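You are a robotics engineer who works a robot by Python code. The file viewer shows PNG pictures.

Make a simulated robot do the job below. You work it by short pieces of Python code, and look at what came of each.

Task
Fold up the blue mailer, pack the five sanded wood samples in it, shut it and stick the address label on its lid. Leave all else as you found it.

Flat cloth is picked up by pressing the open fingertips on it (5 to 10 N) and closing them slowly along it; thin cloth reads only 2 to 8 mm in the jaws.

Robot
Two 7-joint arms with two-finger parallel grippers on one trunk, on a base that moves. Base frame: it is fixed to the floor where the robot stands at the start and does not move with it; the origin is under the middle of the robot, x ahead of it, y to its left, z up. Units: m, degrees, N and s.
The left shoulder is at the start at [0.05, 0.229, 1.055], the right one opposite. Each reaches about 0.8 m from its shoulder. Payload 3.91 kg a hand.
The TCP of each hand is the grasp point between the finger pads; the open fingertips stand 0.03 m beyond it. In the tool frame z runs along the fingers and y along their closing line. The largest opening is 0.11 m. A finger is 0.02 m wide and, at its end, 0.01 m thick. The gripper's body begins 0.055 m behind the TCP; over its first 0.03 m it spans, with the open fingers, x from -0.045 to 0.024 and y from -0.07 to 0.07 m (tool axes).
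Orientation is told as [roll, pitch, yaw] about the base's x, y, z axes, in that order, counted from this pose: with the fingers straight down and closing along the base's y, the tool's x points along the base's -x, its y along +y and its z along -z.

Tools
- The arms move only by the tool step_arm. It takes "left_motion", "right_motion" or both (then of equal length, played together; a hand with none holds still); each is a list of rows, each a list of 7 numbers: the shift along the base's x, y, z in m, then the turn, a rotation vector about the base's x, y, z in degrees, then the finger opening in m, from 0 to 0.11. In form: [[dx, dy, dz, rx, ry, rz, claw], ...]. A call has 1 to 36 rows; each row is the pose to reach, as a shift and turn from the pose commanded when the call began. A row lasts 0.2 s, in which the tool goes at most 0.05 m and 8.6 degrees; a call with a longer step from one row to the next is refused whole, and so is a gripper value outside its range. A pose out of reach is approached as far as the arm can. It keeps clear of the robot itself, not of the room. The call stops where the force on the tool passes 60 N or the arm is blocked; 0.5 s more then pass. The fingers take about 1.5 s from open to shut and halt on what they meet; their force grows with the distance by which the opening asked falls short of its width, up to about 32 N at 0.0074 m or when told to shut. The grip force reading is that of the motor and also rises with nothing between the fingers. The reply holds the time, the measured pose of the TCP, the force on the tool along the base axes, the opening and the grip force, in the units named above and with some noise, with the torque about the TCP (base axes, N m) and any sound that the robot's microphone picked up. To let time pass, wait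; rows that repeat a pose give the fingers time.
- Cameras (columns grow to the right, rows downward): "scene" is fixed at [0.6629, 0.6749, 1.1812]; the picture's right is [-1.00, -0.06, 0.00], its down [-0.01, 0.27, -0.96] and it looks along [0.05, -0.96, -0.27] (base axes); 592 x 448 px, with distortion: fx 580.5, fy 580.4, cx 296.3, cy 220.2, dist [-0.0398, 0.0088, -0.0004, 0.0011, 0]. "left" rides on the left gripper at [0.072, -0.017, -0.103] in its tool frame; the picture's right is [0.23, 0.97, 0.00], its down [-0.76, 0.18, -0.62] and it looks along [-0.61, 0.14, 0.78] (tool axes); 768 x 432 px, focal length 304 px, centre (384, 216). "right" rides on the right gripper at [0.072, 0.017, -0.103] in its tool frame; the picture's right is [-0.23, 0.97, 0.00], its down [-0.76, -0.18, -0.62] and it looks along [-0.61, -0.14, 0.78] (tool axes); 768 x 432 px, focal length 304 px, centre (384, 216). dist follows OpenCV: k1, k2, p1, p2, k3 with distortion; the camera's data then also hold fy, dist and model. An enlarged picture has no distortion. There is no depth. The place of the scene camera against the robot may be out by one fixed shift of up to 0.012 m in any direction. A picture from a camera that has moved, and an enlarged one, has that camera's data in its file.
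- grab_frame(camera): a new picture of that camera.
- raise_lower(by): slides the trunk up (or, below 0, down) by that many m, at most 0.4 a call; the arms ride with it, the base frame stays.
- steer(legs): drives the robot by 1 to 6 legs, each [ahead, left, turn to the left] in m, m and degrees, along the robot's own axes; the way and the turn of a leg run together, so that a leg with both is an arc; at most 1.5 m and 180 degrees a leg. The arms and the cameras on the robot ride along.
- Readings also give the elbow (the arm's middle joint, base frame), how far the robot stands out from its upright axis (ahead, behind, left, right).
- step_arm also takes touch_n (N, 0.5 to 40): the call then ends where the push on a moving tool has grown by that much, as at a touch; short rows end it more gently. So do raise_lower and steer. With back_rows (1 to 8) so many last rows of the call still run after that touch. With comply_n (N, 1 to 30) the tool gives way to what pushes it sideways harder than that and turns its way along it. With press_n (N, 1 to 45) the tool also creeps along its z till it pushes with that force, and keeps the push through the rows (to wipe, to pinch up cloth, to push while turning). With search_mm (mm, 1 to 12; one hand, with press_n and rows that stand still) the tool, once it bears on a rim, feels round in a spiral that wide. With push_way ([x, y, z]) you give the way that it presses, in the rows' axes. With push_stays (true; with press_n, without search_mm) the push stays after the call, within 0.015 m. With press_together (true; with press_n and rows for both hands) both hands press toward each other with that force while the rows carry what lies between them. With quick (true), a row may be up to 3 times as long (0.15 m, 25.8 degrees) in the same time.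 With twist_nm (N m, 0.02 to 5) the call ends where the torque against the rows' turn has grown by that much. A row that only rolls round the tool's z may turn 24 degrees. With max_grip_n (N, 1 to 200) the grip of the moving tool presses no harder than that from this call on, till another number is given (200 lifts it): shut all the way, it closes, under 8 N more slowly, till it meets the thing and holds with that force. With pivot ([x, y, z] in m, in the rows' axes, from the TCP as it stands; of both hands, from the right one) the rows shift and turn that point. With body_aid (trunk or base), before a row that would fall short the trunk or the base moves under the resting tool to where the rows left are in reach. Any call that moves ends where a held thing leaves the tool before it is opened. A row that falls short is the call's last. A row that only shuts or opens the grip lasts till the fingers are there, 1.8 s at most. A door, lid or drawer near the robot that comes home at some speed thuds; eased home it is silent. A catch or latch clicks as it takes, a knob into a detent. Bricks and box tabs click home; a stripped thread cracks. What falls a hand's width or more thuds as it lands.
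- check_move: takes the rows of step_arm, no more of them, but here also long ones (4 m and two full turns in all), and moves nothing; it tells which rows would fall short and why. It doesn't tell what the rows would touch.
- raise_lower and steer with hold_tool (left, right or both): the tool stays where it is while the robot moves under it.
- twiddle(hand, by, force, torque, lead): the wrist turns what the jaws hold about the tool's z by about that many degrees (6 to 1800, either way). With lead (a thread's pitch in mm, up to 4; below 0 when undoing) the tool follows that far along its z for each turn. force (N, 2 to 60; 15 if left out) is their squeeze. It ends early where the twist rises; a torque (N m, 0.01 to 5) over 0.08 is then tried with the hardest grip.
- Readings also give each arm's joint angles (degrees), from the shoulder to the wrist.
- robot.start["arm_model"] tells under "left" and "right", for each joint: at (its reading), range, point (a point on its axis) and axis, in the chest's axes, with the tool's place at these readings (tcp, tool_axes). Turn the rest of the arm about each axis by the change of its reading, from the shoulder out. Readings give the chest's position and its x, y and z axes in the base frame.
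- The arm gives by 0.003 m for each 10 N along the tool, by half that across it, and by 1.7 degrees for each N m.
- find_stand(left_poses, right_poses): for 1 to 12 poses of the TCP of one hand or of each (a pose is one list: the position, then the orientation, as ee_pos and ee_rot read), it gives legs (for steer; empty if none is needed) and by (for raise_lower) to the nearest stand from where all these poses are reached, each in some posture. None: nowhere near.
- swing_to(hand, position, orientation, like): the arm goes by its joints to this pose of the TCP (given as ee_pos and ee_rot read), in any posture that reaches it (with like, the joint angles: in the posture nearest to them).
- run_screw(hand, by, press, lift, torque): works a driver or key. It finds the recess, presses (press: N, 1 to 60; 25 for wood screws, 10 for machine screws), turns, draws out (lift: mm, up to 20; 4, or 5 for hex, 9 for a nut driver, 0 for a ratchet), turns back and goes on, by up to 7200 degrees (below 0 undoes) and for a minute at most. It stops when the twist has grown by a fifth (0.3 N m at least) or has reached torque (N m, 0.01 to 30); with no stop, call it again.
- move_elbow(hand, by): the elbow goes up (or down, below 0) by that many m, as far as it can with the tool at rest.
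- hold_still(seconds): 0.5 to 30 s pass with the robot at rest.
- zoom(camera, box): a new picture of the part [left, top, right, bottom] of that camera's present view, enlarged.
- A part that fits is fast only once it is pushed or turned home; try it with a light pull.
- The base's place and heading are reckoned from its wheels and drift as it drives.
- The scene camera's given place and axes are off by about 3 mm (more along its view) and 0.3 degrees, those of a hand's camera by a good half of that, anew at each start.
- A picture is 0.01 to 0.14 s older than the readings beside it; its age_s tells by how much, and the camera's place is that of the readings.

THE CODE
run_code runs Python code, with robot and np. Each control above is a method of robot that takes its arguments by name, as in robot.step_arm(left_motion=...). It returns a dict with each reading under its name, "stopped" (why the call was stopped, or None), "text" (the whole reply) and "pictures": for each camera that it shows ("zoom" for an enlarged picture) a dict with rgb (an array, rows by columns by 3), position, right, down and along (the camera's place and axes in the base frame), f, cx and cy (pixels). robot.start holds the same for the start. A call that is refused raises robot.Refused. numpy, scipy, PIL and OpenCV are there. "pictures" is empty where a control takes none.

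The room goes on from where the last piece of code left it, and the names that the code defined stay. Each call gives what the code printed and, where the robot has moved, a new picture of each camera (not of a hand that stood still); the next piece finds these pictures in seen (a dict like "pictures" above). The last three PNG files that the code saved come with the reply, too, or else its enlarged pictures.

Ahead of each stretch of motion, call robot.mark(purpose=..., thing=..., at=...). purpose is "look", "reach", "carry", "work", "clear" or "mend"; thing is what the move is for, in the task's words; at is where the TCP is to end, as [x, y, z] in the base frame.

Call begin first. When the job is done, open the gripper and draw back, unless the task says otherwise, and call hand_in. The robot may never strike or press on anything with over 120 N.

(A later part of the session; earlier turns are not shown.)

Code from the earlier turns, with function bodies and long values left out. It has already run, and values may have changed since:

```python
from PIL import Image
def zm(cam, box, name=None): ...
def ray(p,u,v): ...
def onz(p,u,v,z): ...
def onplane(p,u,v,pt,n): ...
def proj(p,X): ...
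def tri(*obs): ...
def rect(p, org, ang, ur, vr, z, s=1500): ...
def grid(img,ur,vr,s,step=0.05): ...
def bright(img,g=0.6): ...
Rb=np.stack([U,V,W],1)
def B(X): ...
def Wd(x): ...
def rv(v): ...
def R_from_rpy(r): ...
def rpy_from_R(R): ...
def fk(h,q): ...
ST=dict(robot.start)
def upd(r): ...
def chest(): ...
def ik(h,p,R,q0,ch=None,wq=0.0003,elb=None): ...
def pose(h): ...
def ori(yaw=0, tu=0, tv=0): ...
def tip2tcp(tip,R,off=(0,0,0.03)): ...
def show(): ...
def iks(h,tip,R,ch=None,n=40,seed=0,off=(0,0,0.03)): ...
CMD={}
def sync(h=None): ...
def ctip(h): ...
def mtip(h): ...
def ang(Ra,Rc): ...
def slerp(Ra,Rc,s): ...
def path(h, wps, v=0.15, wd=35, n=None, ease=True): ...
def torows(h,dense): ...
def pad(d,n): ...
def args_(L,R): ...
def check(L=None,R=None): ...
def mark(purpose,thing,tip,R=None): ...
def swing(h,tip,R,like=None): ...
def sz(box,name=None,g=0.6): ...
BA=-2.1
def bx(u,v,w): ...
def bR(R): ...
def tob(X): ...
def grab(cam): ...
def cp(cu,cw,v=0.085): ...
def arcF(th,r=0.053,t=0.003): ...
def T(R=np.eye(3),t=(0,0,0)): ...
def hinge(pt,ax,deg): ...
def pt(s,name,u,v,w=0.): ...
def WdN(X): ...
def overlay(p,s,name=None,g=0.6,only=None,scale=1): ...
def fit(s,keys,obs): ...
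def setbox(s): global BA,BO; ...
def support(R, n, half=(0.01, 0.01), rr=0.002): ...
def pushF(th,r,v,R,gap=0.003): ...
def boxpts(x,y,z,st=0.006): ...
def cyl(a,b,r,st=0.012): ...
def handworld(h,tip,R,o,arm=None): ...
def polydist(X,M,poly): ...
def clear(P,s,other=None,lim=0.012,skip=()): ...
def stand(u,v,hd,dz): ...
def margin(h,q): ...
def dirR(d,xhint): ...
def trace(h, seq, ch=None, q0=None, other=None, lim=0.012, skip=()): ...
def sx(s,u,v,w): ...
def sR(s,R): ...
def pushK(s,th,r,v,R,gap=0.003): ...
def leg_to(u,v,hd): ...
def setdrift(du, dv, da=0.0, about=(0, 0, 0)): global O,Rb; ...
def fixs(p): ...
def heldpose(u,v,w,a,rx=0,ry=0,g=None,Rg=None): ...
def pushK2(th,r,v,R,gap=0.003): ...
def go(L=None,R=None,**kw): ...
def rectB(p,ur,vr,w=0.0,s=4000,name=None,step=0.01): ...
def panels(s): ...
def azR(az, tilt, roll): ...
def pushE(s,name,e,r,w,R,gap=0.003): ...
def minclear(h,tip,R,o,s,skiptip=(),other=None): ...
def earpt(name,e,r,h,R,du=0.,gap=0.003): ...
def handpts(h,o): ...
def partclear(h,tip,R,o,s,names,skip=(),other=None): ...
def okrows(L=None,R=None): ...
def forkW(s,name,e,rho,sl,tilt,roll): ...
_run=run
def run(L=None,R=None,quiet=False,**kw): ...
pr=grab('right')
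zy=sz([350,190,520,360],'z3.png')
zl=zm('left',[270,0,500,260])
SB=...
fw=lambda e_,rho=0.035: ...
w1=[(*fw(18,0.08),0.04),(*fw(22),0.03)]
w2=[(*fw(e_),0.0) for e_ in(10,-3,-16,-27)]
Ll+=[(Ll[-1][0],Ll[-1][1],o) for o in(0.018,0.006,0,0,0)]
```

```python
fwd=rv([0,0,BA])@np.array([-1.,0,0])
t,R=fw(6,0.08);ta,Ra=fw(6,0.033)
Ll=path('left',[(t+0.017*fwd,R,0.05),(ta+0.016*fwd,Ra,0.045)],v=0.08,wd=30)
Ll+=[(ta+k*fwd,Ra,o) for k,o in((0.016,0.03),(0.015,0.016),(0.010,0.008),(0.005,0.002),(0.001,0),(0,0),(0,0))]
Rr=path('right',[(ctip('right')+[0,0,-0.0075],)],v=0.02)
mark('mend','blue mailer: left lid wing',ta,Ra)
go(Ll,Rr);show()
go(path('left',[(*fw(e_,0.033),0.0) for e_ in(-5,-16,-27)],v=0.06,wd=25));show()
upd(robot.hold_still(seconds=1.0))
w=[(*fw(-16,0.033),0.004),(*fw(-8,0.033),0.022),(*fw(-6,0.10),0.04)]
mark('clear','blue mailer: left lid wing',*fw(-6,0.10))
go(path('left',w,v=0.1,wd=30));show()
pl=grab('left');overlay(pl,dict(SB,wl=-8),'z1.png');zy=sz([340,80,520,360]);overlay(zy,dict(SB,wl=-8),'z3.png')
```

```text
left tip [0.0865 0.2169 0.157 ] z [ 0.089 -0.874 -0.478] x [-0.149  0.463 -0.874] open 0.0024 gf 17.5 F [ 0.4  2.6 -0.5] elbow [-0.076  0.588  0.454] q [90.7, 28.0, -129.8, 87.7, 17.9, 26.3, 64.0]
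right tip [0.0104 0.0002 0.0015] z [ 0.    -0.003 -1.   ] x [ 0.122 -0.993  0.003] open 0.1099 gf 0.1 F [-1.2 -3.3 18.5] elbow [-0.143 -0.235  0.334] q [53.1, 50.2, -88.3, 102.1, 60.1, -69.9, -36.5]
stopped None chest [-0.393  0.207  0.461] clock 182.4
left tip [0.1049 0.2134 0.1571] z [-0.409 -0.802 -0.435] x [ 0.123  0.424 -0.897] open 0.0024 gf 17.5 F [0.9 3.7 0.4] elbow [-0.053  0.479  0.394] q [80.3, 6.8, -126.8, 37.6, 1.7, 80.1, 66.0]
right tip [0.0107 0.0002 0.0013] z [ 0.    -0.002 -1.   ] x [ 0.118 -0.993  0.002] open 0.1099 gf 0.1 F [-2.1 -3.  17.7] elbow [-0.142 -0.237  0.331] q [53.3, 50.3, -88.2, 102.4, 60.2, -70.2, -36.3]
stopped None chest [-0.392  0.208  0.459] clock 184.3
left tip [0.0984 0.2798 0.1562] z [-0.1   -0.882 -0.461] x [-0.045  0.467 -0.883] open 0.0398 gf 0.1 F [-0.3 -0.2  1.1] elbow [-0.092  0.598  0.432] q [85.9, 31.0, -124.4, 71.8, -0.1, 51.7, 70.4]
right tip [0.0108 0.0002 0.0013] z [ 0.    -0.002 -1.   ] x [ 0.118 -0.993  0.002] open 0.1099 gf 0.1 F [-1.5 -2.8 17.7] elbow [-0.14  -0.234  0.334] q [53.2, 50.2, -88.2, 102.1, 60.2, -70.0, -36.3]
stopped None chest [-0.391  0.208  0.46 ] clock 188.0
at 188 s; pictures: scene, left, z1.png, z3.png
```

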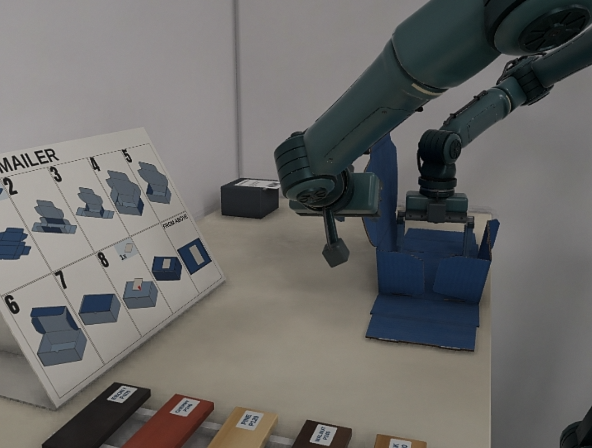

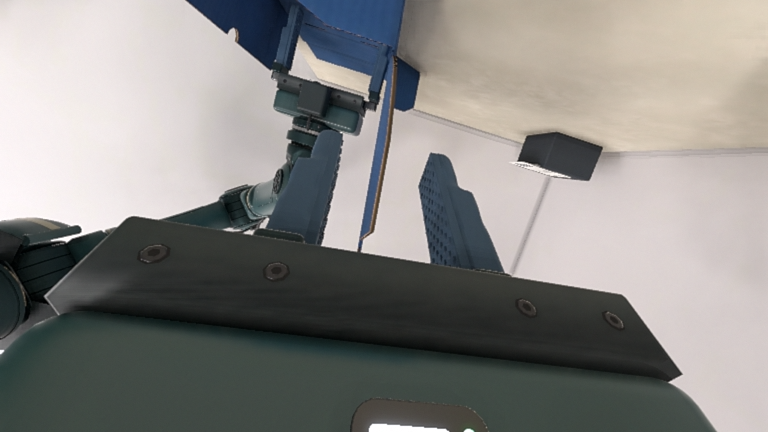

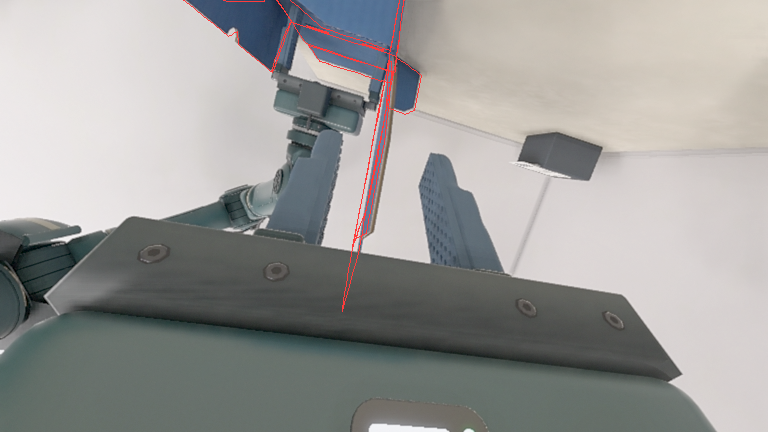

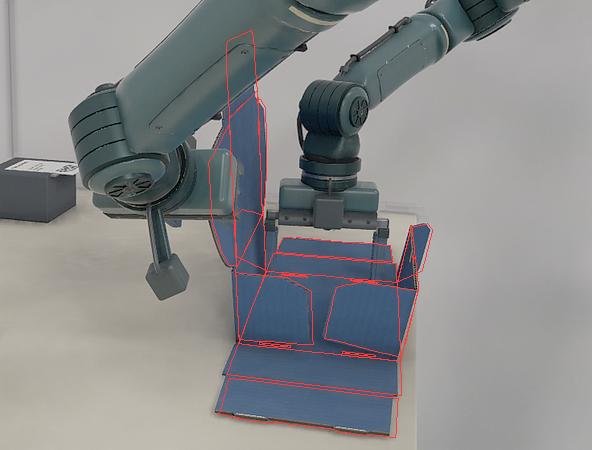

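```python
SB=fit(dict(SB,wl=-10),['u','v','a'],[(zy,('Il',0.007,0.286),(389,435)),(zy,('Il',0.154,0.286),(214,412)),(zy,('F',-0.0765,0.119),(416,291)),(zy,('F',-0.0765,-0.119),(413,226))]) if False else dict(SB,wl=-10,u=-0.079,v=0.0625,a=1.3)
setbox(SB);SBnow=dict(SB)
S1=dict(SB,u=-0.055,v=0.075,a=0,F=90)
setbox(S1)
RS0=azR(90,50,0);tS0=bx(0.07,0.335,0.035)
for m,q,e_ in iks('left',tS0,RS0,n=24)[:8]: print(round(m),q.round(0),e_.round(2))
q1,e_,er,pts=ik('left',Wd(tip2tcp(tS0,RS0)),Rb@RS0,[45,35,-75,95,75,-45,40]);print(q1.round(0),B(pts[3]))
q0=np.array(ST['left_joint angles']);c,Rc=chest()
for s_ in np.linspace(0,1,7):
    P,R,pts=fk('left',q0+(q1-q0)*s_);tip=B(c+Rc@(P+0.03*R[:,2]));Rt=Rb.T@Rc@R
    print(tip.round(3),Rt[:,2].round(2),clear(handworld('left',tip,Rt,0.02,B(c+pts@Rc.T)),SBnow,lim=0.02))
setbox(SB)
```

```text
42 [ 19.  41. -32.  82.  96. -73.   3.] [-0.27  0.64  0.24]
39 [ 17.  39. -28.  82.  93. -76.   3.] [-0.28  0.63  0.23]
23 [ 12.  23.  -6.  82.  74. -92.   1.] [-0.29  0.56  0.18]
21 [ 11.  22.  -4.  82.  72. -94.   0.] [-0.28  0.56  0.18]
21 [ 11.  21.  -3.  82.  71. -94.   0.] [-0.28  0.55  0.18]
17 [ 11.  17.   2.  82.  66. -98.  -2.] [-0.28  0.53  0.17]
9 [ 82. -14. 137.  82. -76. -90. -81.] [-0.05  0.39  0.4 ]
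6 [ 84. -12. 141.  82. 100.  87.  99.] [-0.05  0.4   0.41]
[ 31.  50. -56.  82. 111. -61.  -1.] [-0.2498  0.6723  0.2835]
[0.098 0.281 0.156] [-0.1  -0.88 -0.46] []
[0.172 0.27  0.171] [ 0.32 -0.91 -0.28] []
[0.225 0.315 0.148] [ 0.63 -0.72 -0.29] []
[0.226 0.375 0.091] [ 0.7  -0.52 -0.49] []
[0.175 0.413 0.032] [ 0.55 -0.45 -0.71] []
[0.095 0.419 0.007] [ 0.27 -0.56 -0.78] ['tip-table:-4', 'fing-table:13']
[0.015 0.41  0.035] [-0.   -0.77 -0.64] []
at 188 s; pictures: none, as the robot has not moved
```

```python
def sideR(sg,tilt,roll=0):
    # hand leaning outward on side sg; roll 0: jaws across the wall, camera toward me
    t=np.radians(tilt);return bR(dirR((0,-sg*np.sin(t),-np.cos(t)),(-1,0,0))@rv([0,0,roll]))
def fingerA(sg,v,w,u,R,o,corner):
    # tip centre such that a corner of the inner finger (corner 0: pad edge, 1: outer edge) is at (u,v,w)
    y=R[:,1];inward=rv([0,0,BA])@np.array([0,-sg,0.3]);y=y if y@inward>0 else -y
    return bx(u,sg*v,w)-y*(o/2+0.01*corner)
def pol(phi,r): return 0.1235+r*np.cos(np.radians(phi))+0.0015*np.sin(np.radians(phi)),-0.0015+r*np.sin(np.radians(phi))-0.0015*np.cos(np.radians(phi))
def innerpt(I,d,S=90):
    s=dict(u=0,v=0,w=0,a=0,Sl=S,Il=I);X=pt(s,'Il',0.08,0.209+d,-0.003);return X[1],X[2]
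setbox(S1)
def sideplan(sg,u=0.072):
    P=[]
    P.append(('under',fingerA(sg,0.262,0.018,u,sideR(sg,50),0,1),sideR(sg,50),0,8,0))
    for phi,r,tl,S,I in[(18,.138,50,18,10),(35,.134,50,32,14),(52,.128,48,48,15),(70,.124,45,66,15),(88,.124,42,84,15)]:
        R=sideR(sg,tl);P.append((phi,fingerA(sg,*pol(phi,r),u,R,0,1),R,0,S,I))
    for I,tl,o,cn in[(25,38,0.02,1),(50,33,0.05,1),(75,28,0.068,0.7),(100,22,0.068,0.3),(125,15,0.058,0),(150,6,0.04,0),(170,0,0.02,0),(180,0,0.01,0)]:
        R=sideR(sg,tl);P.append(('I%d'%I,fingerA(sg,*innerpt(I,0.052),u,R,o,cn),R,o,90,I))
    return P
PS=sideplan(1)
othS=handworld('right',bx(-0.0015,-0.06,0.035),bR(ori(90)),0.003)
seq=[('mid',bx(0.12,0.31,0.10),slerp(CMD['left'][1],RS0,0.5),0,S1),('pre',tS0,RS0,0,S1)]+[(l,t,R,o,dict(S1,Sl=S,Il=I)) for l,t,R,o,S,I in PS]
trace('left',seq,lim=0.008,other=othS,skip=('Il',))
print([ (l,tob(t).round(3)) for l,t,R,o,S,I in PS])
setbox(SB)
```

```text
mid q [  88   41 -139   77    8   49   98] m8  elb [-0.12  0.65  0.44] 
pre q [  86   42 -146   82   10   40  134] m1  elb [-0.13  0.65  0.43] 
under q [  81   34 -141   81   13   32  134] m5  elb [-0.11  0.62  0.4 ] tip-table:6
18 q [  85   35 -143   86   13   30  136] m4  elb [-0.11  0.62  0.42] 
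35 q [  91   34 -144   92   13   27  139] m3  elb [-0.1   0.62  0.45] 
52 q [  96   30 -145   97   15   22  144] m2  elb [-0.09  0.6   0.47] 
70 q [ 101   23 -145  100   17   17  149] m1  elb [-0.08  0.57  0.5 ] 
88 q [ 103   15 -145  100   20   13  154] m1  elb [-0.06  0.53  0.51] 
I25 q [ 106    9 -146  100   16   11  163] m1  elb [-0.06  0.49  0.53] 
I50 q [ 104    6 -146   98    9    8  171] m1 ERR 0.001 3 elb [-0.05  0.48  0.52] 
I75 q [ 101    4 -146   96    9    6  171] m1 ERR 0.003 7 elb [-0.05  0.47  0.5 ] 
I100 q [  99    2 -146   95    8    3  171] m1 ERR 0.005 13 elb [-0.05  0.46  0.49] tip-eKl:8 tip-Sl:8
I125 q [  85    7 -123   87   90  -42   77] m24  elb [-0.05  0.48  0.42] tip-eKl:6 tip-Sl:5
I150 q [  85    1 -125   82   91  -49   79] m22  elb [-0.05  0.45  0.42] tip-eKl:5 tip-Sl:5 fing-Sl:7
I170 q [  85   -3 -126   79   92  -54   79] m20  elb [-0.05  0.43  0.42] tip-eFl:8 tip-eKl:5 tip-Sl:2 fing-eFl:8 fing-eKl:7 fing-Sl:2
I180 q [  85   -2 -126   80   92  -54   79] m20  elb [-0.05  0.43  0.42] tip-eFl:0 tip-eKl:5 tip-Sl:1 fing-eFl:0 fing-eKl:7 fing-Sl:1
[('under', array([0.072, 0.268, 0.01 ])), (18, array([0.072, 0.262, 0.032])), (35, array([0.072, 0.241, 0.066])), (52, array([0.072, 0.21 , 0.091])), (70, array([0.072, 0.174, 0.107])), (88, array([0.072, 0.137, 0.116])), ('I25', array([0.072, 0.117, 0.119])), ('I50', array([0.072, 0.111, 0.099])), ('I75', array([0.072, 0.106, 0.078])), ('I100', array([0.072, 0.101, 0.06 ])), ('I125', array([0.072, 0.102, 0.044])), ('I150', array([0.072, 0.11 , 0.033])), ('I170', array([0.072, 0.117, 0.027])), ('I180', array([0.072, 0.121, 0.025]))]
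at 188 s; pictures: none, as the robot has not moved
```

```python
setbox(S1);tS0=bx(0.07,0.335,0.125)
q1,e_,er,pts=ik('left',Wd(tip2tcp(tS0,RS0)),Rb@RS0,[35,40,-50,90,100,-62,0]);print(q1.round(0),B(pts[3]))
for s_ in np.linspace(0,1,7):
    P,R,pts=fk('left',q0+(q1-q0)*s_);tip=B(c+Rc@(P+0.03*R[:,2]));Rt=Rb.T@Rc@R
    print(tip.round(3),Rt[:,2].round(2),clear(handworld('left',tip,Rt,0.04,B(c+pts@Rc.T)),SBnow,lim=0.02))
seq=[('pre',bx(0.07,0.335,0.02),RS0,0,S1)]+[(l,t,R,o,dict(S1,Sl=S,Il=I)) for l,t,R,o,S,I in PS]
trace('left',seq,q0=q1,lim=0.004,other=othS,skip=('Il',))
setbox(SB)
```

```text
[ 32.  55. -47.  95. 109. -66.  13.] [-0.2601  0.6927  0.3074]
[0.098 0.281 0.156] [-0.1  -0.88 -0.46] []
[0.169 0.265 0.183] [ 0.32 -0.91 -0.26] []
[0.22  0.308 0.175] [ 0.63 -0.73 -0.26] []
[0.223 0.364 0.135] [ 0.71 -0.55 -0.44] []
[0.177 0.401 0.095] [ 0.57 -0.5  -0.65] []
[0.101 0.41  0.087] [ 0.3  -0.6  -0.74] []
[0.015 0.41  0.125] [-0.   -0.77 -0.64] []
pre q [ 27  46 -50  79 107 -63  -2] m51  elb [-0.26  0.66  0.27] 
under q [ 28  40 -53  81 101 -58   6] m56  elb [-0.24  0.63  0.25] 
18 q [ 29  42 -53  86 100 -58  10] m56  elb [-0.24  0.64  0.25] 
35 q [ 31  42 -54  92  97 -58  18] m51  elb [-0.23  0.64  0.26] 
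52 q [ 35  40 -56  97  91 -59  29] m46  elb [-0.22  0.64  0.26] 
70 q [ 39  36 -59 100  84 -60  40] m43  elb [-0.19  0.62  0.26] 
88 q [ 42  30 -62 100  77 -63  49] m43  elb [-0.17  0.59  0.26] 
I25 q [ 45  26 -64 100  72 -66  55] m44  elb [-0.15  0.57  0.26] 
I50 q [ 46  23 -67  97  68 -68  58] m46  elb [-0.15  0.56  0.26] 
I75 q [ 47  20 -70  94  64 -70  60] m43  elb [-0.14  0.54  0.26] 
I100 q [ 48  16 -73  91  60 -73  63] m39  elb [-0.13  0.52  0.26] 
I125 q [ 50  12 -76  87  57 -77  65] m35  elb [-0.12  0.5   0.27] 
I150 q [ 52   8 -80  82  55 -83  68] m31  elb [-0.11  0.48  0.27] 
I170 q [ 53   5 -82  79  54 -87  69] m28  elb [-0.11  0.46  0.28] tip-Sl:2 fing-Sl:2
I180 q [ 53   6 -82  80  53 -86  69] m28  elb [-0.11  0.47  0.28] tip-eFl:0 tip-Sl:1 fing-eFl:0 fing-Sl:1
at 188 s; pictures: none, as the robot has not moved
```

```python
setbox(S1);tpre=bx(0.072,0.325,0.012);setbox(SB)
mark('reach','blue mailer: left side wall',tpre,RS0)
swing('left',tS0,RS0,q1);CMD['left'][2]=0.04;show()
```

```text
left tip [0.014  0.4093 0.1254] z [ 0.    -0.767 -0.641] x [-1. -0. -0.] open 0.0398 gf 0.0 F [-0.7  0.8  0.2] elbow [-0.261  0.69   0.303] q [30.3, 55.1, -44.7, 95.6, 108.1, -67.3, 12.9]
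right tip [0.0108 0.0002 0.0013] z [ 0.    -0.002 -1.   ] x [ 0.118 -0.993  0.002] open 0.1099 gf 0.2 F [-0.6 -3.3 17.6] elbow [-0.142 -0.236  0.33 ] q [53.3, 50.3, -88.2, 102.4, 60.3, -70.1, -36.3]
stopped None chest [-0.391  0.208  0.458] clock 191.3
at 191 s; pictures: scene, left
```

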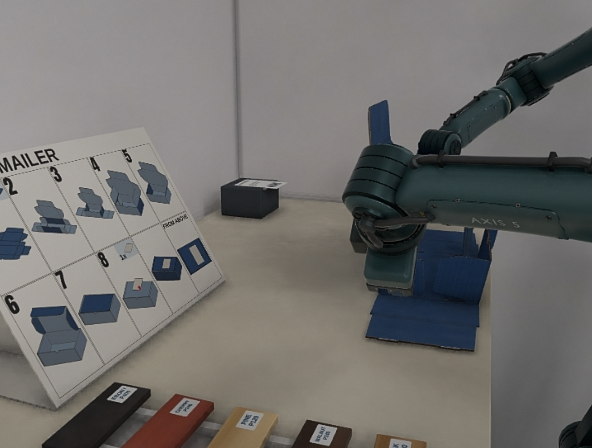

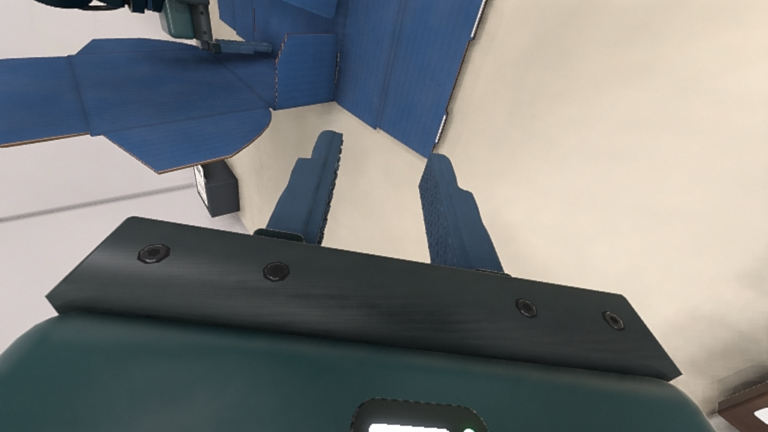

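```python
RF=bR(ori(90))
tP=bx(-0.007,-0.06,0.035)
Rr=path('right',[(bx(0.086,-0.065,0.008),None,0.105),(bx(0.07,-0.063,0.06),RF,0.06),(bx(0.045,-0.06,0.098),RF,0.045),(bx(-0.005,-0.06,0.098),RF,0.04),(bx(-0.009,-0.06,0.085),RF,0.04),(tP,RF,0.028)],v=0.1)
Rr+=[(tP,RF,o) for o in(0.016,0.006,0,0,0)]
trace('right',[(i,t,R,o,SB) for i,(t,R,o) in enumerate(Rr)][1:-5],lim=0.006,skip=('base',))
Ll=path('left',[(tpre,RS0,0)],v=0.06)
mark('reach','blue mailer: front wall',tP,RF)
go(Ll,Rr);show()
```

```text
1 q [ 55  52 -87 107  61 -73 -34] m37  elb [-0.15 -0.24  0.34] 
2 q [ 56  54 -86 110  62 -75 -31] m34  elb [-0.15 -0.25  0.35] 
3 q [ 57  55 -86 113  63 -77 -28] m31  elb [-0.15 -0.25  0.35] 
4 q [ 58  57 -85 117  64 -78 -26] m27  elb [-0.15 -0.26  0.36] 
5 q [ 58  58 -84 120  65 -80 -24] m23  elb [-0.16 -0.26  0.37] 
6 q [ 59  60 -84 124  65 -82 -22] m19  elb [-0.16 -0.27  0.37] 
7 q [ 58  61 -85 128  64 -81 -20] m16  elb [-0.17 -0.27  0.37] 
8 q [ 56  63 -85 132  62 -81 -18] m12  elb [-0.18 -0.28  0.37] 
9 q [ 54  63 -87 132  59 -80 -17] m12  elb [-0.18 -0.28  0.37] 
10 q [ 53  62 -88 129  56 -78 -17] m14  elb [-0.18 -0.27  0.36] 
11 q [ 51  61 -89 126  54 -75 -17] m17  elb [-0.18 -0.27  0.35] 
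12 q [ 50  60 -90 125  53 -74 -17] m18  elb [-0.18 -0.27  0.35] 
left tip [0.0191 0.3989 0.0114] z [-0.    -0.766 -0.643] x [-1.     0.003 -0.003] open 0.0 gf 21.9 F [-0.5 -0.4  0.2] elbow [-0.253  0.651  0.254] q [25.8, 43.9, -47.6, 78.1, 104.3, -64.0, -1.5]
right tip [-0.0849  0.0021  0.0331] z [ 0.003  0.005 -1.   ] x [ 0.023 -1.    -0.005] open 0.0025 gf 32.3 F [ 0.1 -0.6  0. ] elbow [-0.178 -0.269  0.347] q [49.9, 60.0, -90.3, 125.4, 52.2, -74.0, -16.9]
stopped None chest [-0.391  0.207  0.458] clock 196.0
at 196 s; pictures: scene, right, left
```

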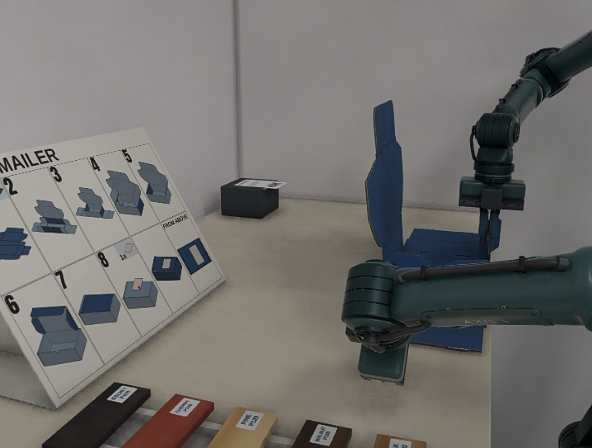

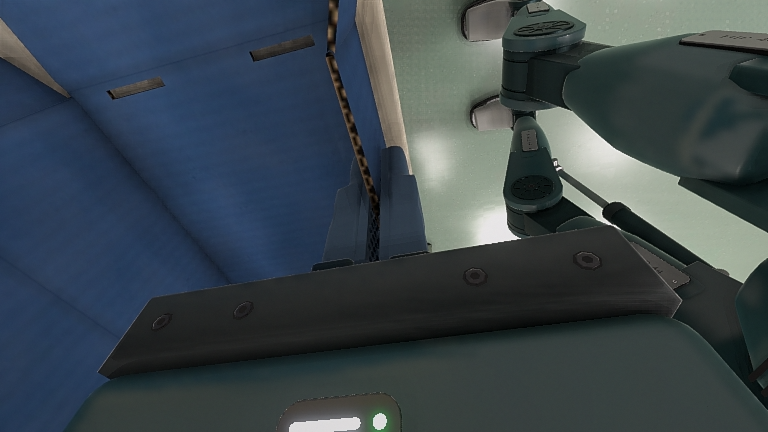

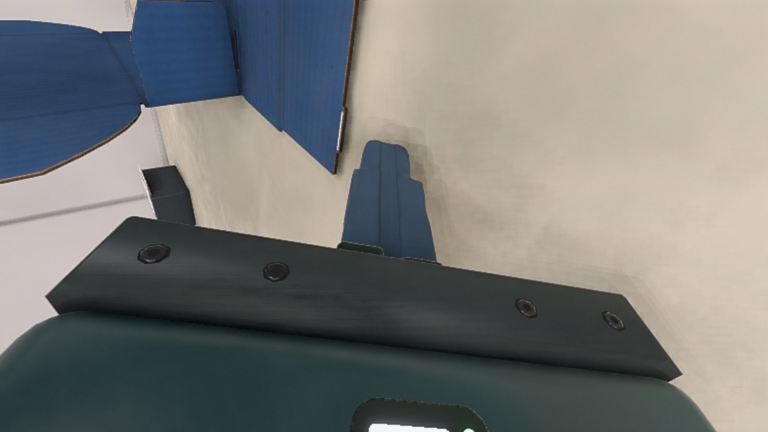

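```python
gp=np.array([-0.0015,-0.06,0.033])
t2,R2=heldpose(-0.055,0.075,0.0135,0,6,0)
mark('work','blue mailer',t2,R2)
go(R=path('right',[(t2,R2)],v=0.04,wd=10));show()
setbox(S1);sT=dict(S1,w=0.0135,rx=6,Sr=6,Sl=-2)
pl=grab('left');overlay(pl,sT,'z1.png')
```

```text
left tip [0.019  0.3989 0.0113] z [-0.    -0.766 -0.643] x [-1.     0.003 -0.003] open 0.0 gf 21.8 F [-0.1  0.2  0.5] elbow [-0.253  0.651  0.254] q [25.8, 43.9, -47.6, 78.1, 104.3, -64.0, -1.5]
right tip [-0.0579  0.0103  0.0392] z [ 0.002  0.087 -0.996] x [-0.003 -0.996 -0.087] open 0.0025 gf 31.5 F [-0.2 -0.4  2. ] elbow [-0.179 -0.268  0.349] q [51.1, 60.1, -87.4, 121.1, 58.5, -69.4, -21.6]
stopped None chest [-0.391  0.207  0.458] clock 197.3
at 197 s; pictures: scene, right, z1.png
```

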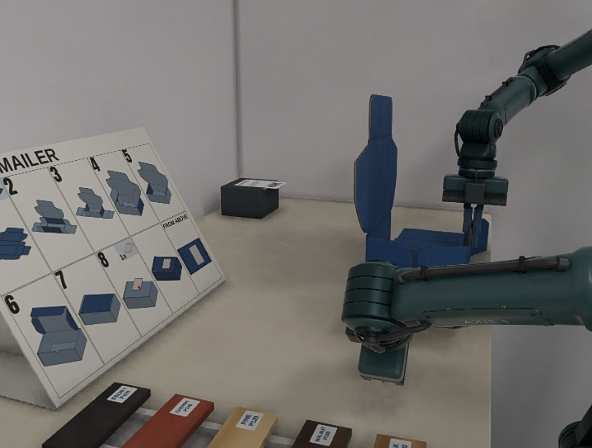

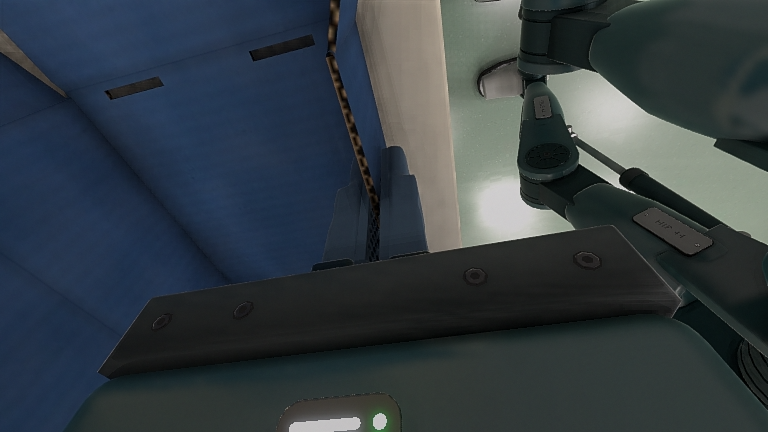

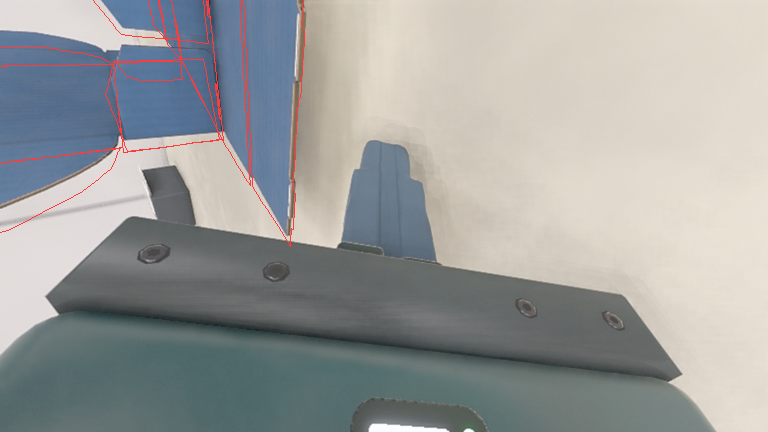

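```python
R=sideR(1,50);t=fingerA(1,0.267,0.018,0.072,R,0,1)
mark('reach','blue mailer: left side wall',t,R)
go(path('left',[(t,R,0)],v=0.08))
t2,R2=heldpose(-0.055,0.075,-0.003,0,0,0)
tl=fingerA(1,*pol(14,0.143),0.072,R,0,1)
go(path('left',[(tl,R,0)],v=0.02),path('right',[(t2,R2)],v=0.02,wd=8));show()
pl=grab('left');pr=grab('right');zy=sz([330,80,520,340]);s_=dict(S1,Sl=14,Il=8,K=89)
overlay(pl,s_,'z1.png');overlay(pr,s_,'z2.png');overlay(zy,s_,'z3.png')
```

```text
left tip [0.019  0.3454 0.0241] z [ 0.001 -0.766 -0.643] x [-1.     0.003 -0.005] open 0.0 gf 22.5 F [ 0.1 -0.1 -0.4] elbow [-0.242  0.634  0.246] q [27.6, 41.1, -51.3, 83.8, 99.5, -59.6, 7.6]
right tip [-0.0572  0.0152  0.0342] z [ 0.002  0.007 -1.   ] x [-0.005 -1.    -0.007] open 0.0025 gf 32.4 F [-2.2 -5.7 15.2] elbow [-0.164 -0.254  0.341] q [51.5, 55.9, -88.4, 119.9, 55.5, -74.9, -17.9]
stopped None chest [-0.392  0.207  0.459] clock 200.0
at 200 s; pictures: scene, right, left, z1.png, z2.png, z3.png
```

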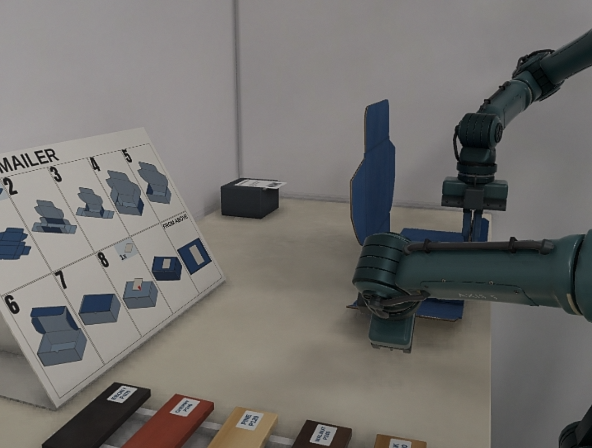

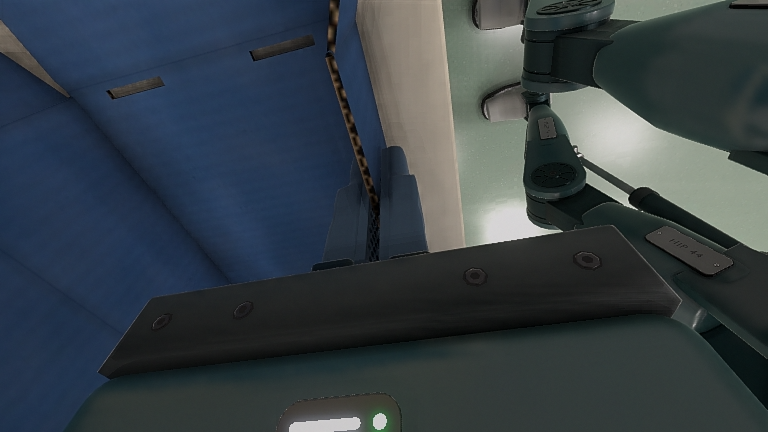

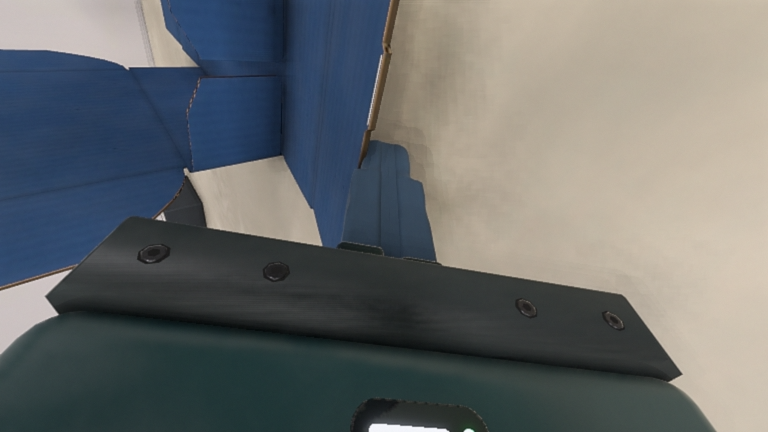

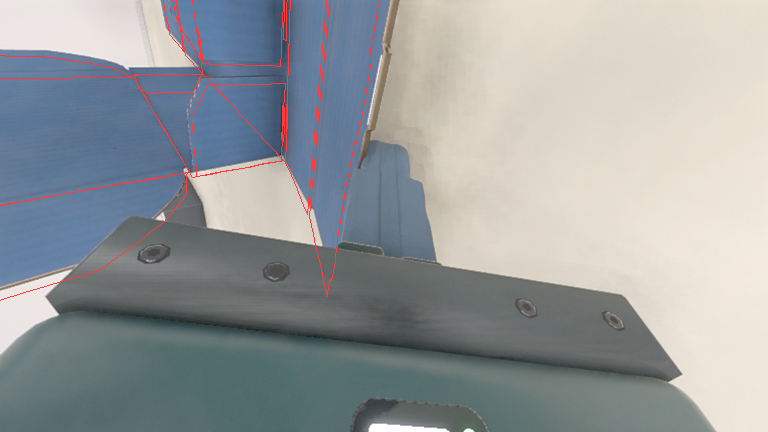

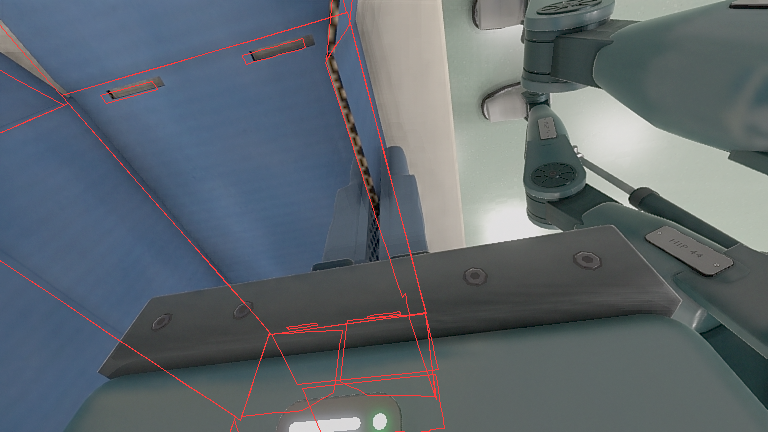

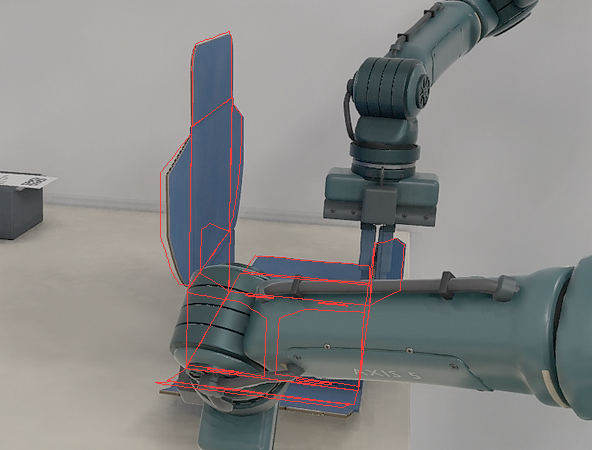

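```python
S1.update(u=-0.0565,K=89,wl=-5);SB=dict(S1);setbox(SB)
w=[]
for phi,r,tl in[(28,.144,50),(42,.141,50),(56,.134,48),(70,.128,45),(84,.125,42)]:
    R=sideR(1,tl);w.append((fingerA(1,*pol(phi,r),0.072,R,0,1),R,0))
mark('work','blue mailer: left side wall',*w[-1][:2])
go(path('left',w,v=0.07));show()
pl=grab('left');pr=grab('right');zy=sz([330,130,520,340]);s_=dict(SB,Sl=80,Il=12)
overlay(pl,s_,'z1.png');overlay(zy,s_,'z3.png')
```

```text
left tip [0.0163 0.2212 0.1157] z [-0.001 -0.669 -0.743] x [-1.     0.002  0.   ] open 0.0 gf 22.3 F [-1.5  1.2  0.8] elbow [-0.176  0.598  0.263] q [41.5, 31.7, -60.8, 100.9, 77.8, -63.0, 47.5]
right tip [-0.0571  0.0154  0.0342] z [ 0.002  0.007 -1.   ] x [-0.005 -1.    -0.007] open 0.0025 gf 31.8 F [-2.4 -5.  14.9] elbow [-0.164 -0.254  0.341] q [51.6, 55.9, -88.4, 120.0, 55.5, -75.0, -17.9]
stopped None chest [-0.392  0.208  0.458] clock 203.1
at 203 s; pictures: scene, left, z1.png, z3.png
```

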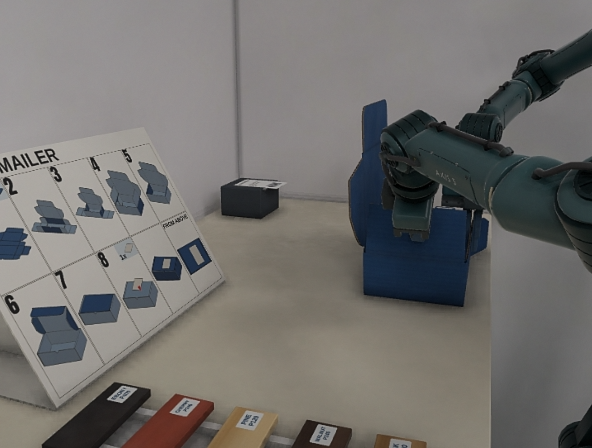

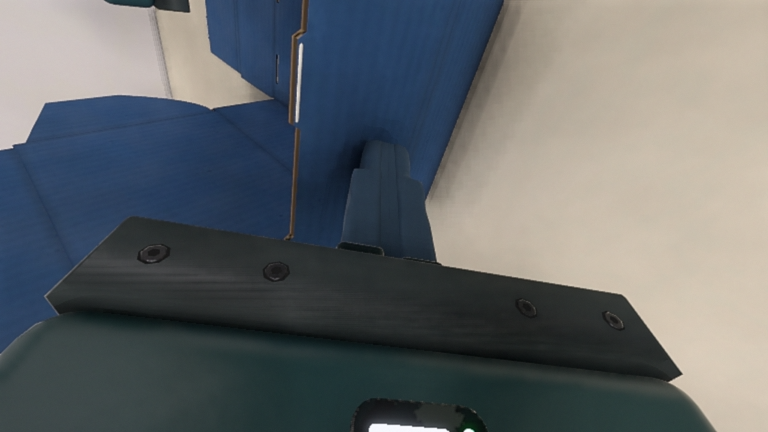

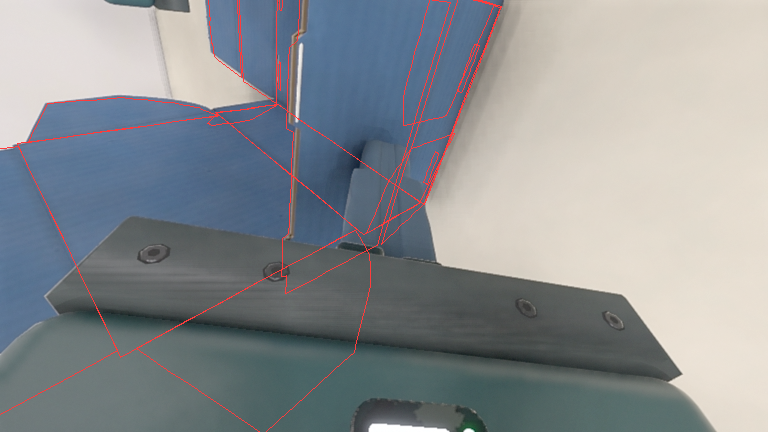

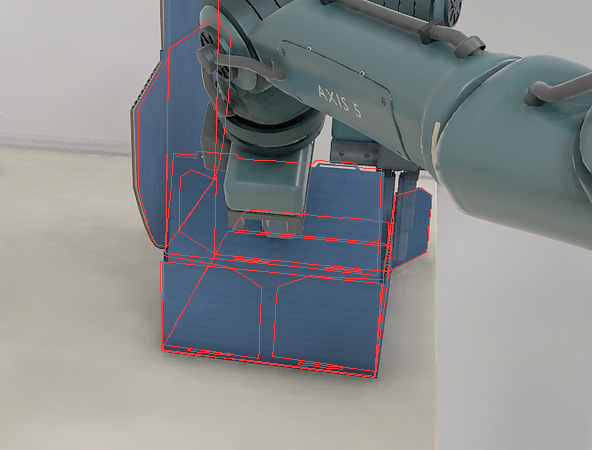

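```python
def rollpts(sg,spec,u=0.072,d=0.052):
    out=[]
    for I,tl,o,cn in spec:
        R=sideR(sg,tl);out.append((fingerA(sg,*innerpt(I,d),u,R,o,cn),R,o))
    return out
w=rollpts(1,[(8,40,0.025,1),(30,37,0.05,1),(55,33,0.066,1),(75,29,0.068,0.7),(92,24,0.068,0.4)])
mark('work','blue mailer: left inner wall',*w[-1][:2])
go(path('left',w,v=0.04,wd=15));show()
pl=grab('left');pr=grab('right');zy=sz([330,130,520,340]);s_=dict(SB,Sl=90,Il=92)
overlay(pl,s_,'z1.png');overlay(zy,s_,'z3.png')
```

```text
[sync left, off by [0.0009 0.0011 0.0028]]
left tip [0.0165 0.1775 0.069 ] z [ 0.002 -0.41  -0.912] x [-1.     0.002 -0.003] open 0.0678 gf 0.2 F [ 0.3 -0.   1.9] elbow [-0.134  0.531  0.259] q [47.5, 17.7, -71.3, 92.5, 61.3, -72.4, 61.6]
right tip [-0.057   0.0155  0.0342] z [ 0.002  0.007 -1.   ] x [-0.005 -1.    -0.007] open 0.0025 gf 32.4 F [-1.5 -4.1 16.1] elbow [-0.164 -0.254  0.341] q [51.6, 55.9, -88.4, 120.0, 55.5, -75.0, -17.9]
stopped None chest [-0.392  0.208  0.458] clock 205.8
at 206 s; pictures: scene, left, z1.png, z3.png
```

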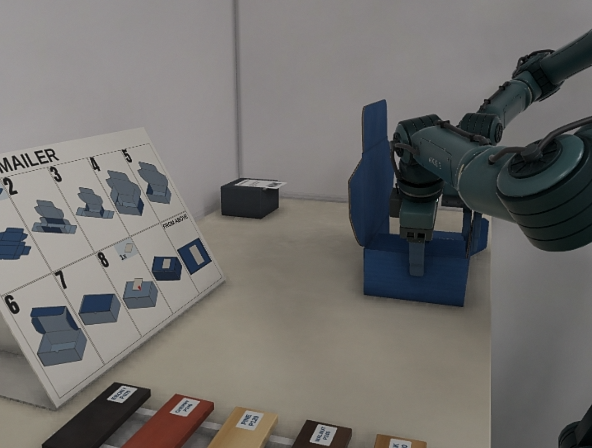

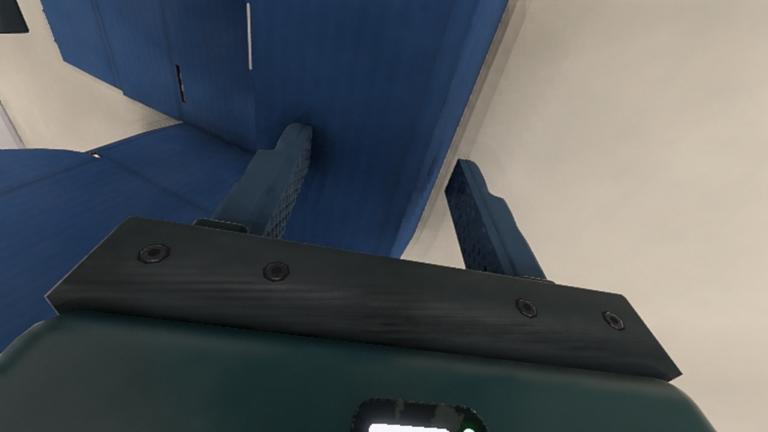

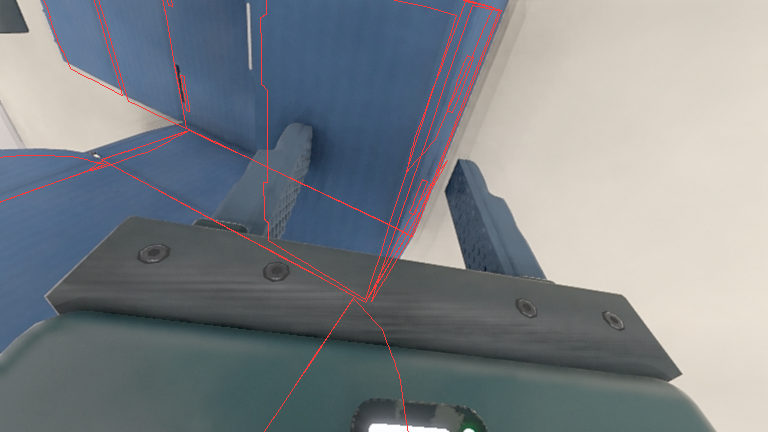

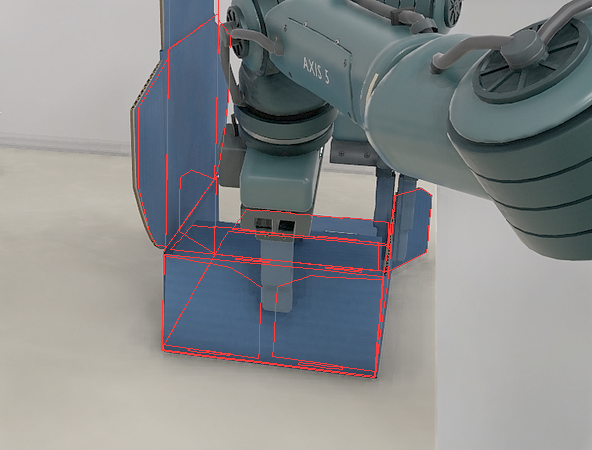

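```python
w=rollpts(1,[(110,19,0.064,0.1),(130,13,0.054,0),(148,6,0.041,0)])
mark('work','blue mailer: left inner wall',*w[-1][:2])
go(path('left',w,v=0.03,wd=12));show()
pl=grab('left');s_=dict(SB,Sl=90,Il=148)
overlay(pl,s_,'z1.png');pr=grab('right');overlay(pr,s_,'z2.png')
```

```text
left tip [0.0153 0.1834 0.0315] z [ 0.002 -0.099 -0.995] x [-1.    -0.002 -0.002] open 0.041 gf 1.3 F [-0.  -0.7  3.2] elbow [-0.112  0.475  0.266] q [51.4, 7.9, -79.2, 82.4, 53.8, -83.6, 67.6]
right tip [-0.0569  0.0158  0.0342] z [ 0.004  0.005 -1.   ] x [-0.007 -1.    -0.005] open 0.0025 gf 31.9 F [-1.8 -3.6 13.8] elbow [-0.165 -0.253  0.338] q [51.6, 55.8, -88.4, 120.0, 55.5, -75.0, -17.9]
stopped None chest [-0.392  0.208  0.458] clock 208.1
at 208 s; pictures: scene, left, z1.png, z2.png
```

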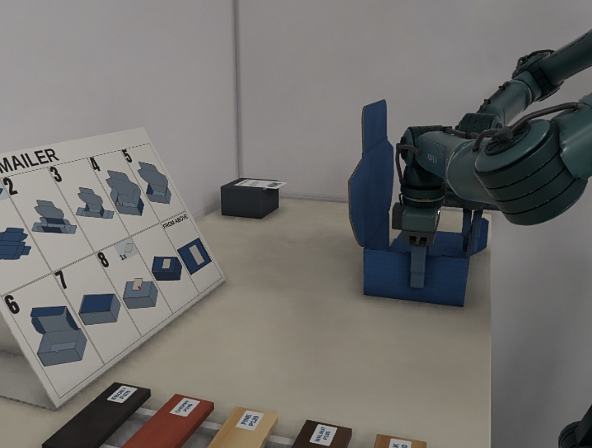

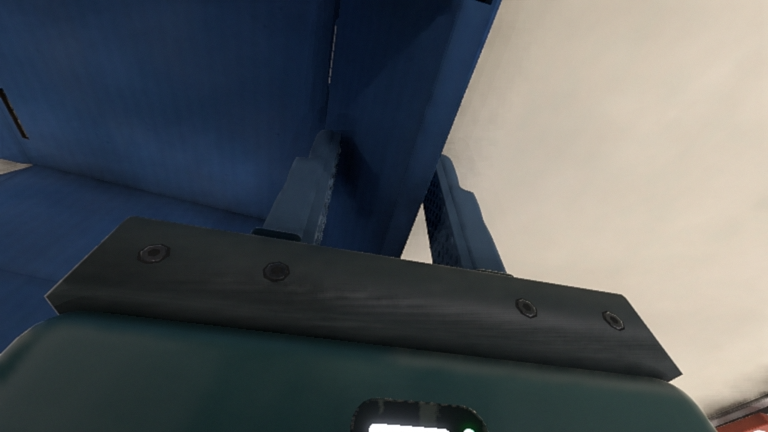

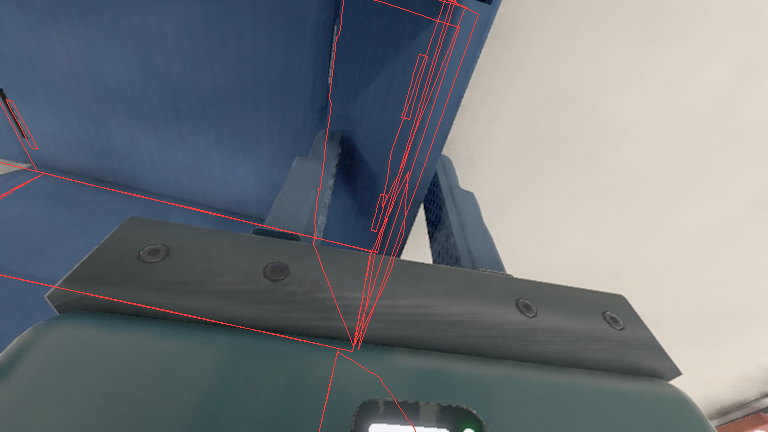

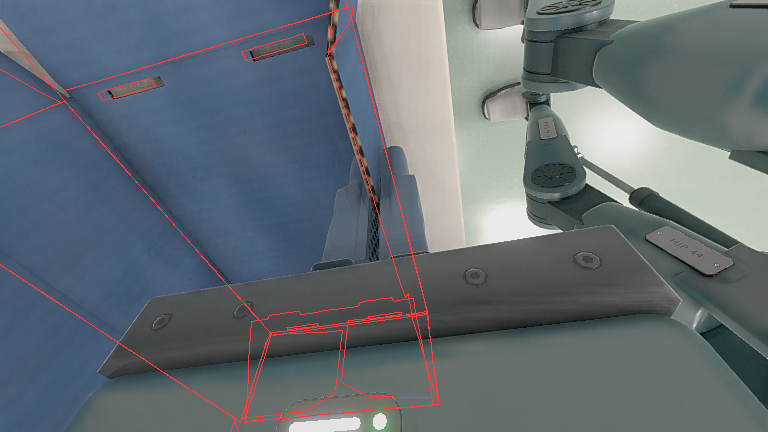

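```python
R=sideR(1,0)
w=[(bx(0.072,0.127-o/2,h),Rr_,o) for o,h,Rr_ in[(0.032,0.028,sideR(1,3)),(0.024,0.025,R),(0.017,0.024,R),(0.011,0.024,R)]]
Ll=[x for x in w for _ in range(2)]+[(w[-1][0],R,o) for o in(0.005,0,0,0,0)]
mark('work','blue mailer: left inner wall',w[-1][0],R)
r=go(Ll);show();print(r['text'][-400:])
pl=grab('left');zl=zm('left',[300,0,560,260]);Image.fromarray(bright(zl['rgb'],0.5)).save('z1.png')
```

```text
left tip [0.0157 0.1909 0.0256] z [ 0.002 -0.023 -1.   ] x [-1.     0.    -0.002] open 0.0191 gf 28.2 F [-0.6 -4.6  7.4] elbow [-0.104  0.467  0.272] q [52.8, 6.5, -81.8, 80.4, 53.5, -85.7, 68.8]
right tip [-0.0558  0.0152  0.0349] z [ 0.007  0.005 -1.   ] x [-0.005 -1.    -0.005] open 0.0025 gf 31.4 F [-1.1 -0.3 13. ] elbow [-0.164 -0.254  0.34 ] q [51.6, 55.7, -88.5, 119.9, 55.2, -75.1, -17.7]
stopped None chest [-0.392  0.208  0.459] clock 210.8
88.5, 119.9, 55.2, -75.1, -17.7]
right_elbow: [0.2286, -0.5908, 1.1421]
left joints allow a turn about the tool's z of: [250.0, -130.0]
trunk travel left (down, up): [-0.481, 0.022]
robot x, y, heading: [0.1303, -0.0837, -11.7]
stands out: [0.45, 0.295, 0.304, 0.533]
chest position: [0.1281, -0.0854, 1.2607]
chest axes: [[0.9795, -0.2015, 0.0014], [0.2015, 0.9795, -0.0001], [-0.0014, 0.0004, 1.0]]
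at 211 s; pictures: scene, left, z1.png
```

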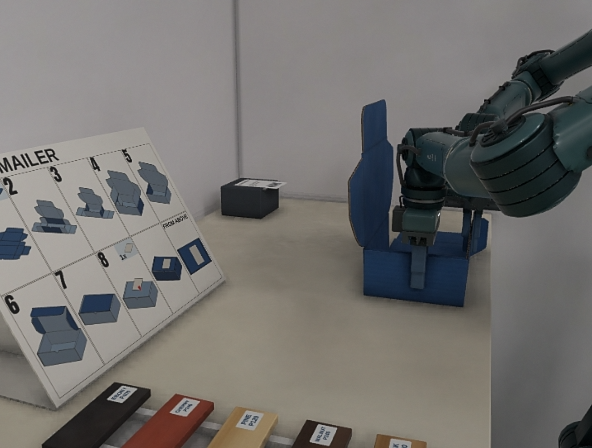

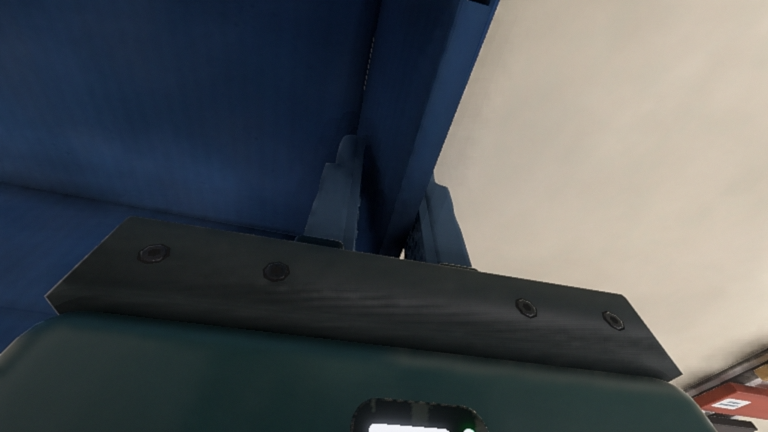

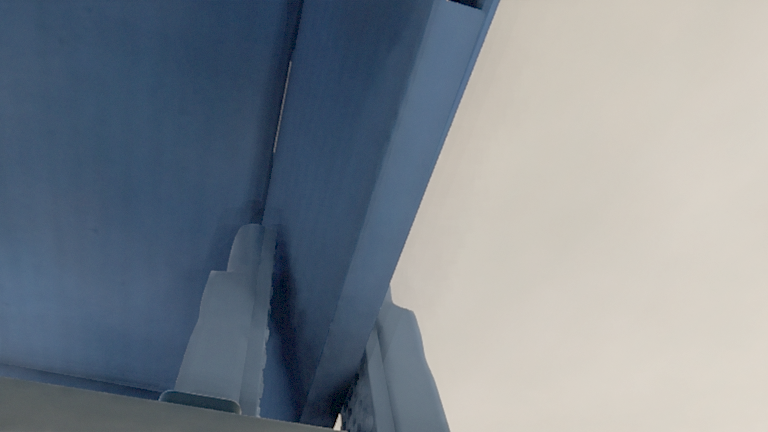

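```python
r=upd(robot.hold_still(seconds=1.5));show();print([l for l in r['text'].split('\n') if 'sound' in l or 'click' in l or 'heard' in l])
zl=zm('left',[320,0,450,130]);Image.fromarray(bright(zl['rgb'],0.45)).save('z1.png');overlay(zl,dict(SB,Sl=90,Il=168),'z2.png',g=0.45,only=('Il','s1l','s2l','Sl','base'))
zr_=zm('right',[200,180,400,300]);Image.fromarray(bright(zr_['rgb'],0.45)).save('z3.png')
```

```text
left tip [0.0157 0.1913 0.0256] z [ 0.002 -0.021 -1.   ] x [-1.    -0.    -0.002] open 0.0184 gf 25.7 F [-0.3 -3.7  8.6] elbow [-0.105  0.469  0.273] q [52.8, 6.5, -81.8, 80.5, 53.5, -85.8, 68.8]
right tip [-0.0558  0.0152  0.0349] z [ 0.007  0.005 -1.   ] x [-0.005 -1.    -0.005] open 0.0025 gf 31.3 F [-1.9  0.1 13.9] elbow [-0.164 -0.254  0.34 ] q [51.6, 55.6, -88.5, 119.9, 55.2, -75.1, -17.7]
stopped None chest [-0.392  0.208  0.459] clock 212.3
[]
at 212 s; pictures: scene, z1.png, z2.png, z3.png
```

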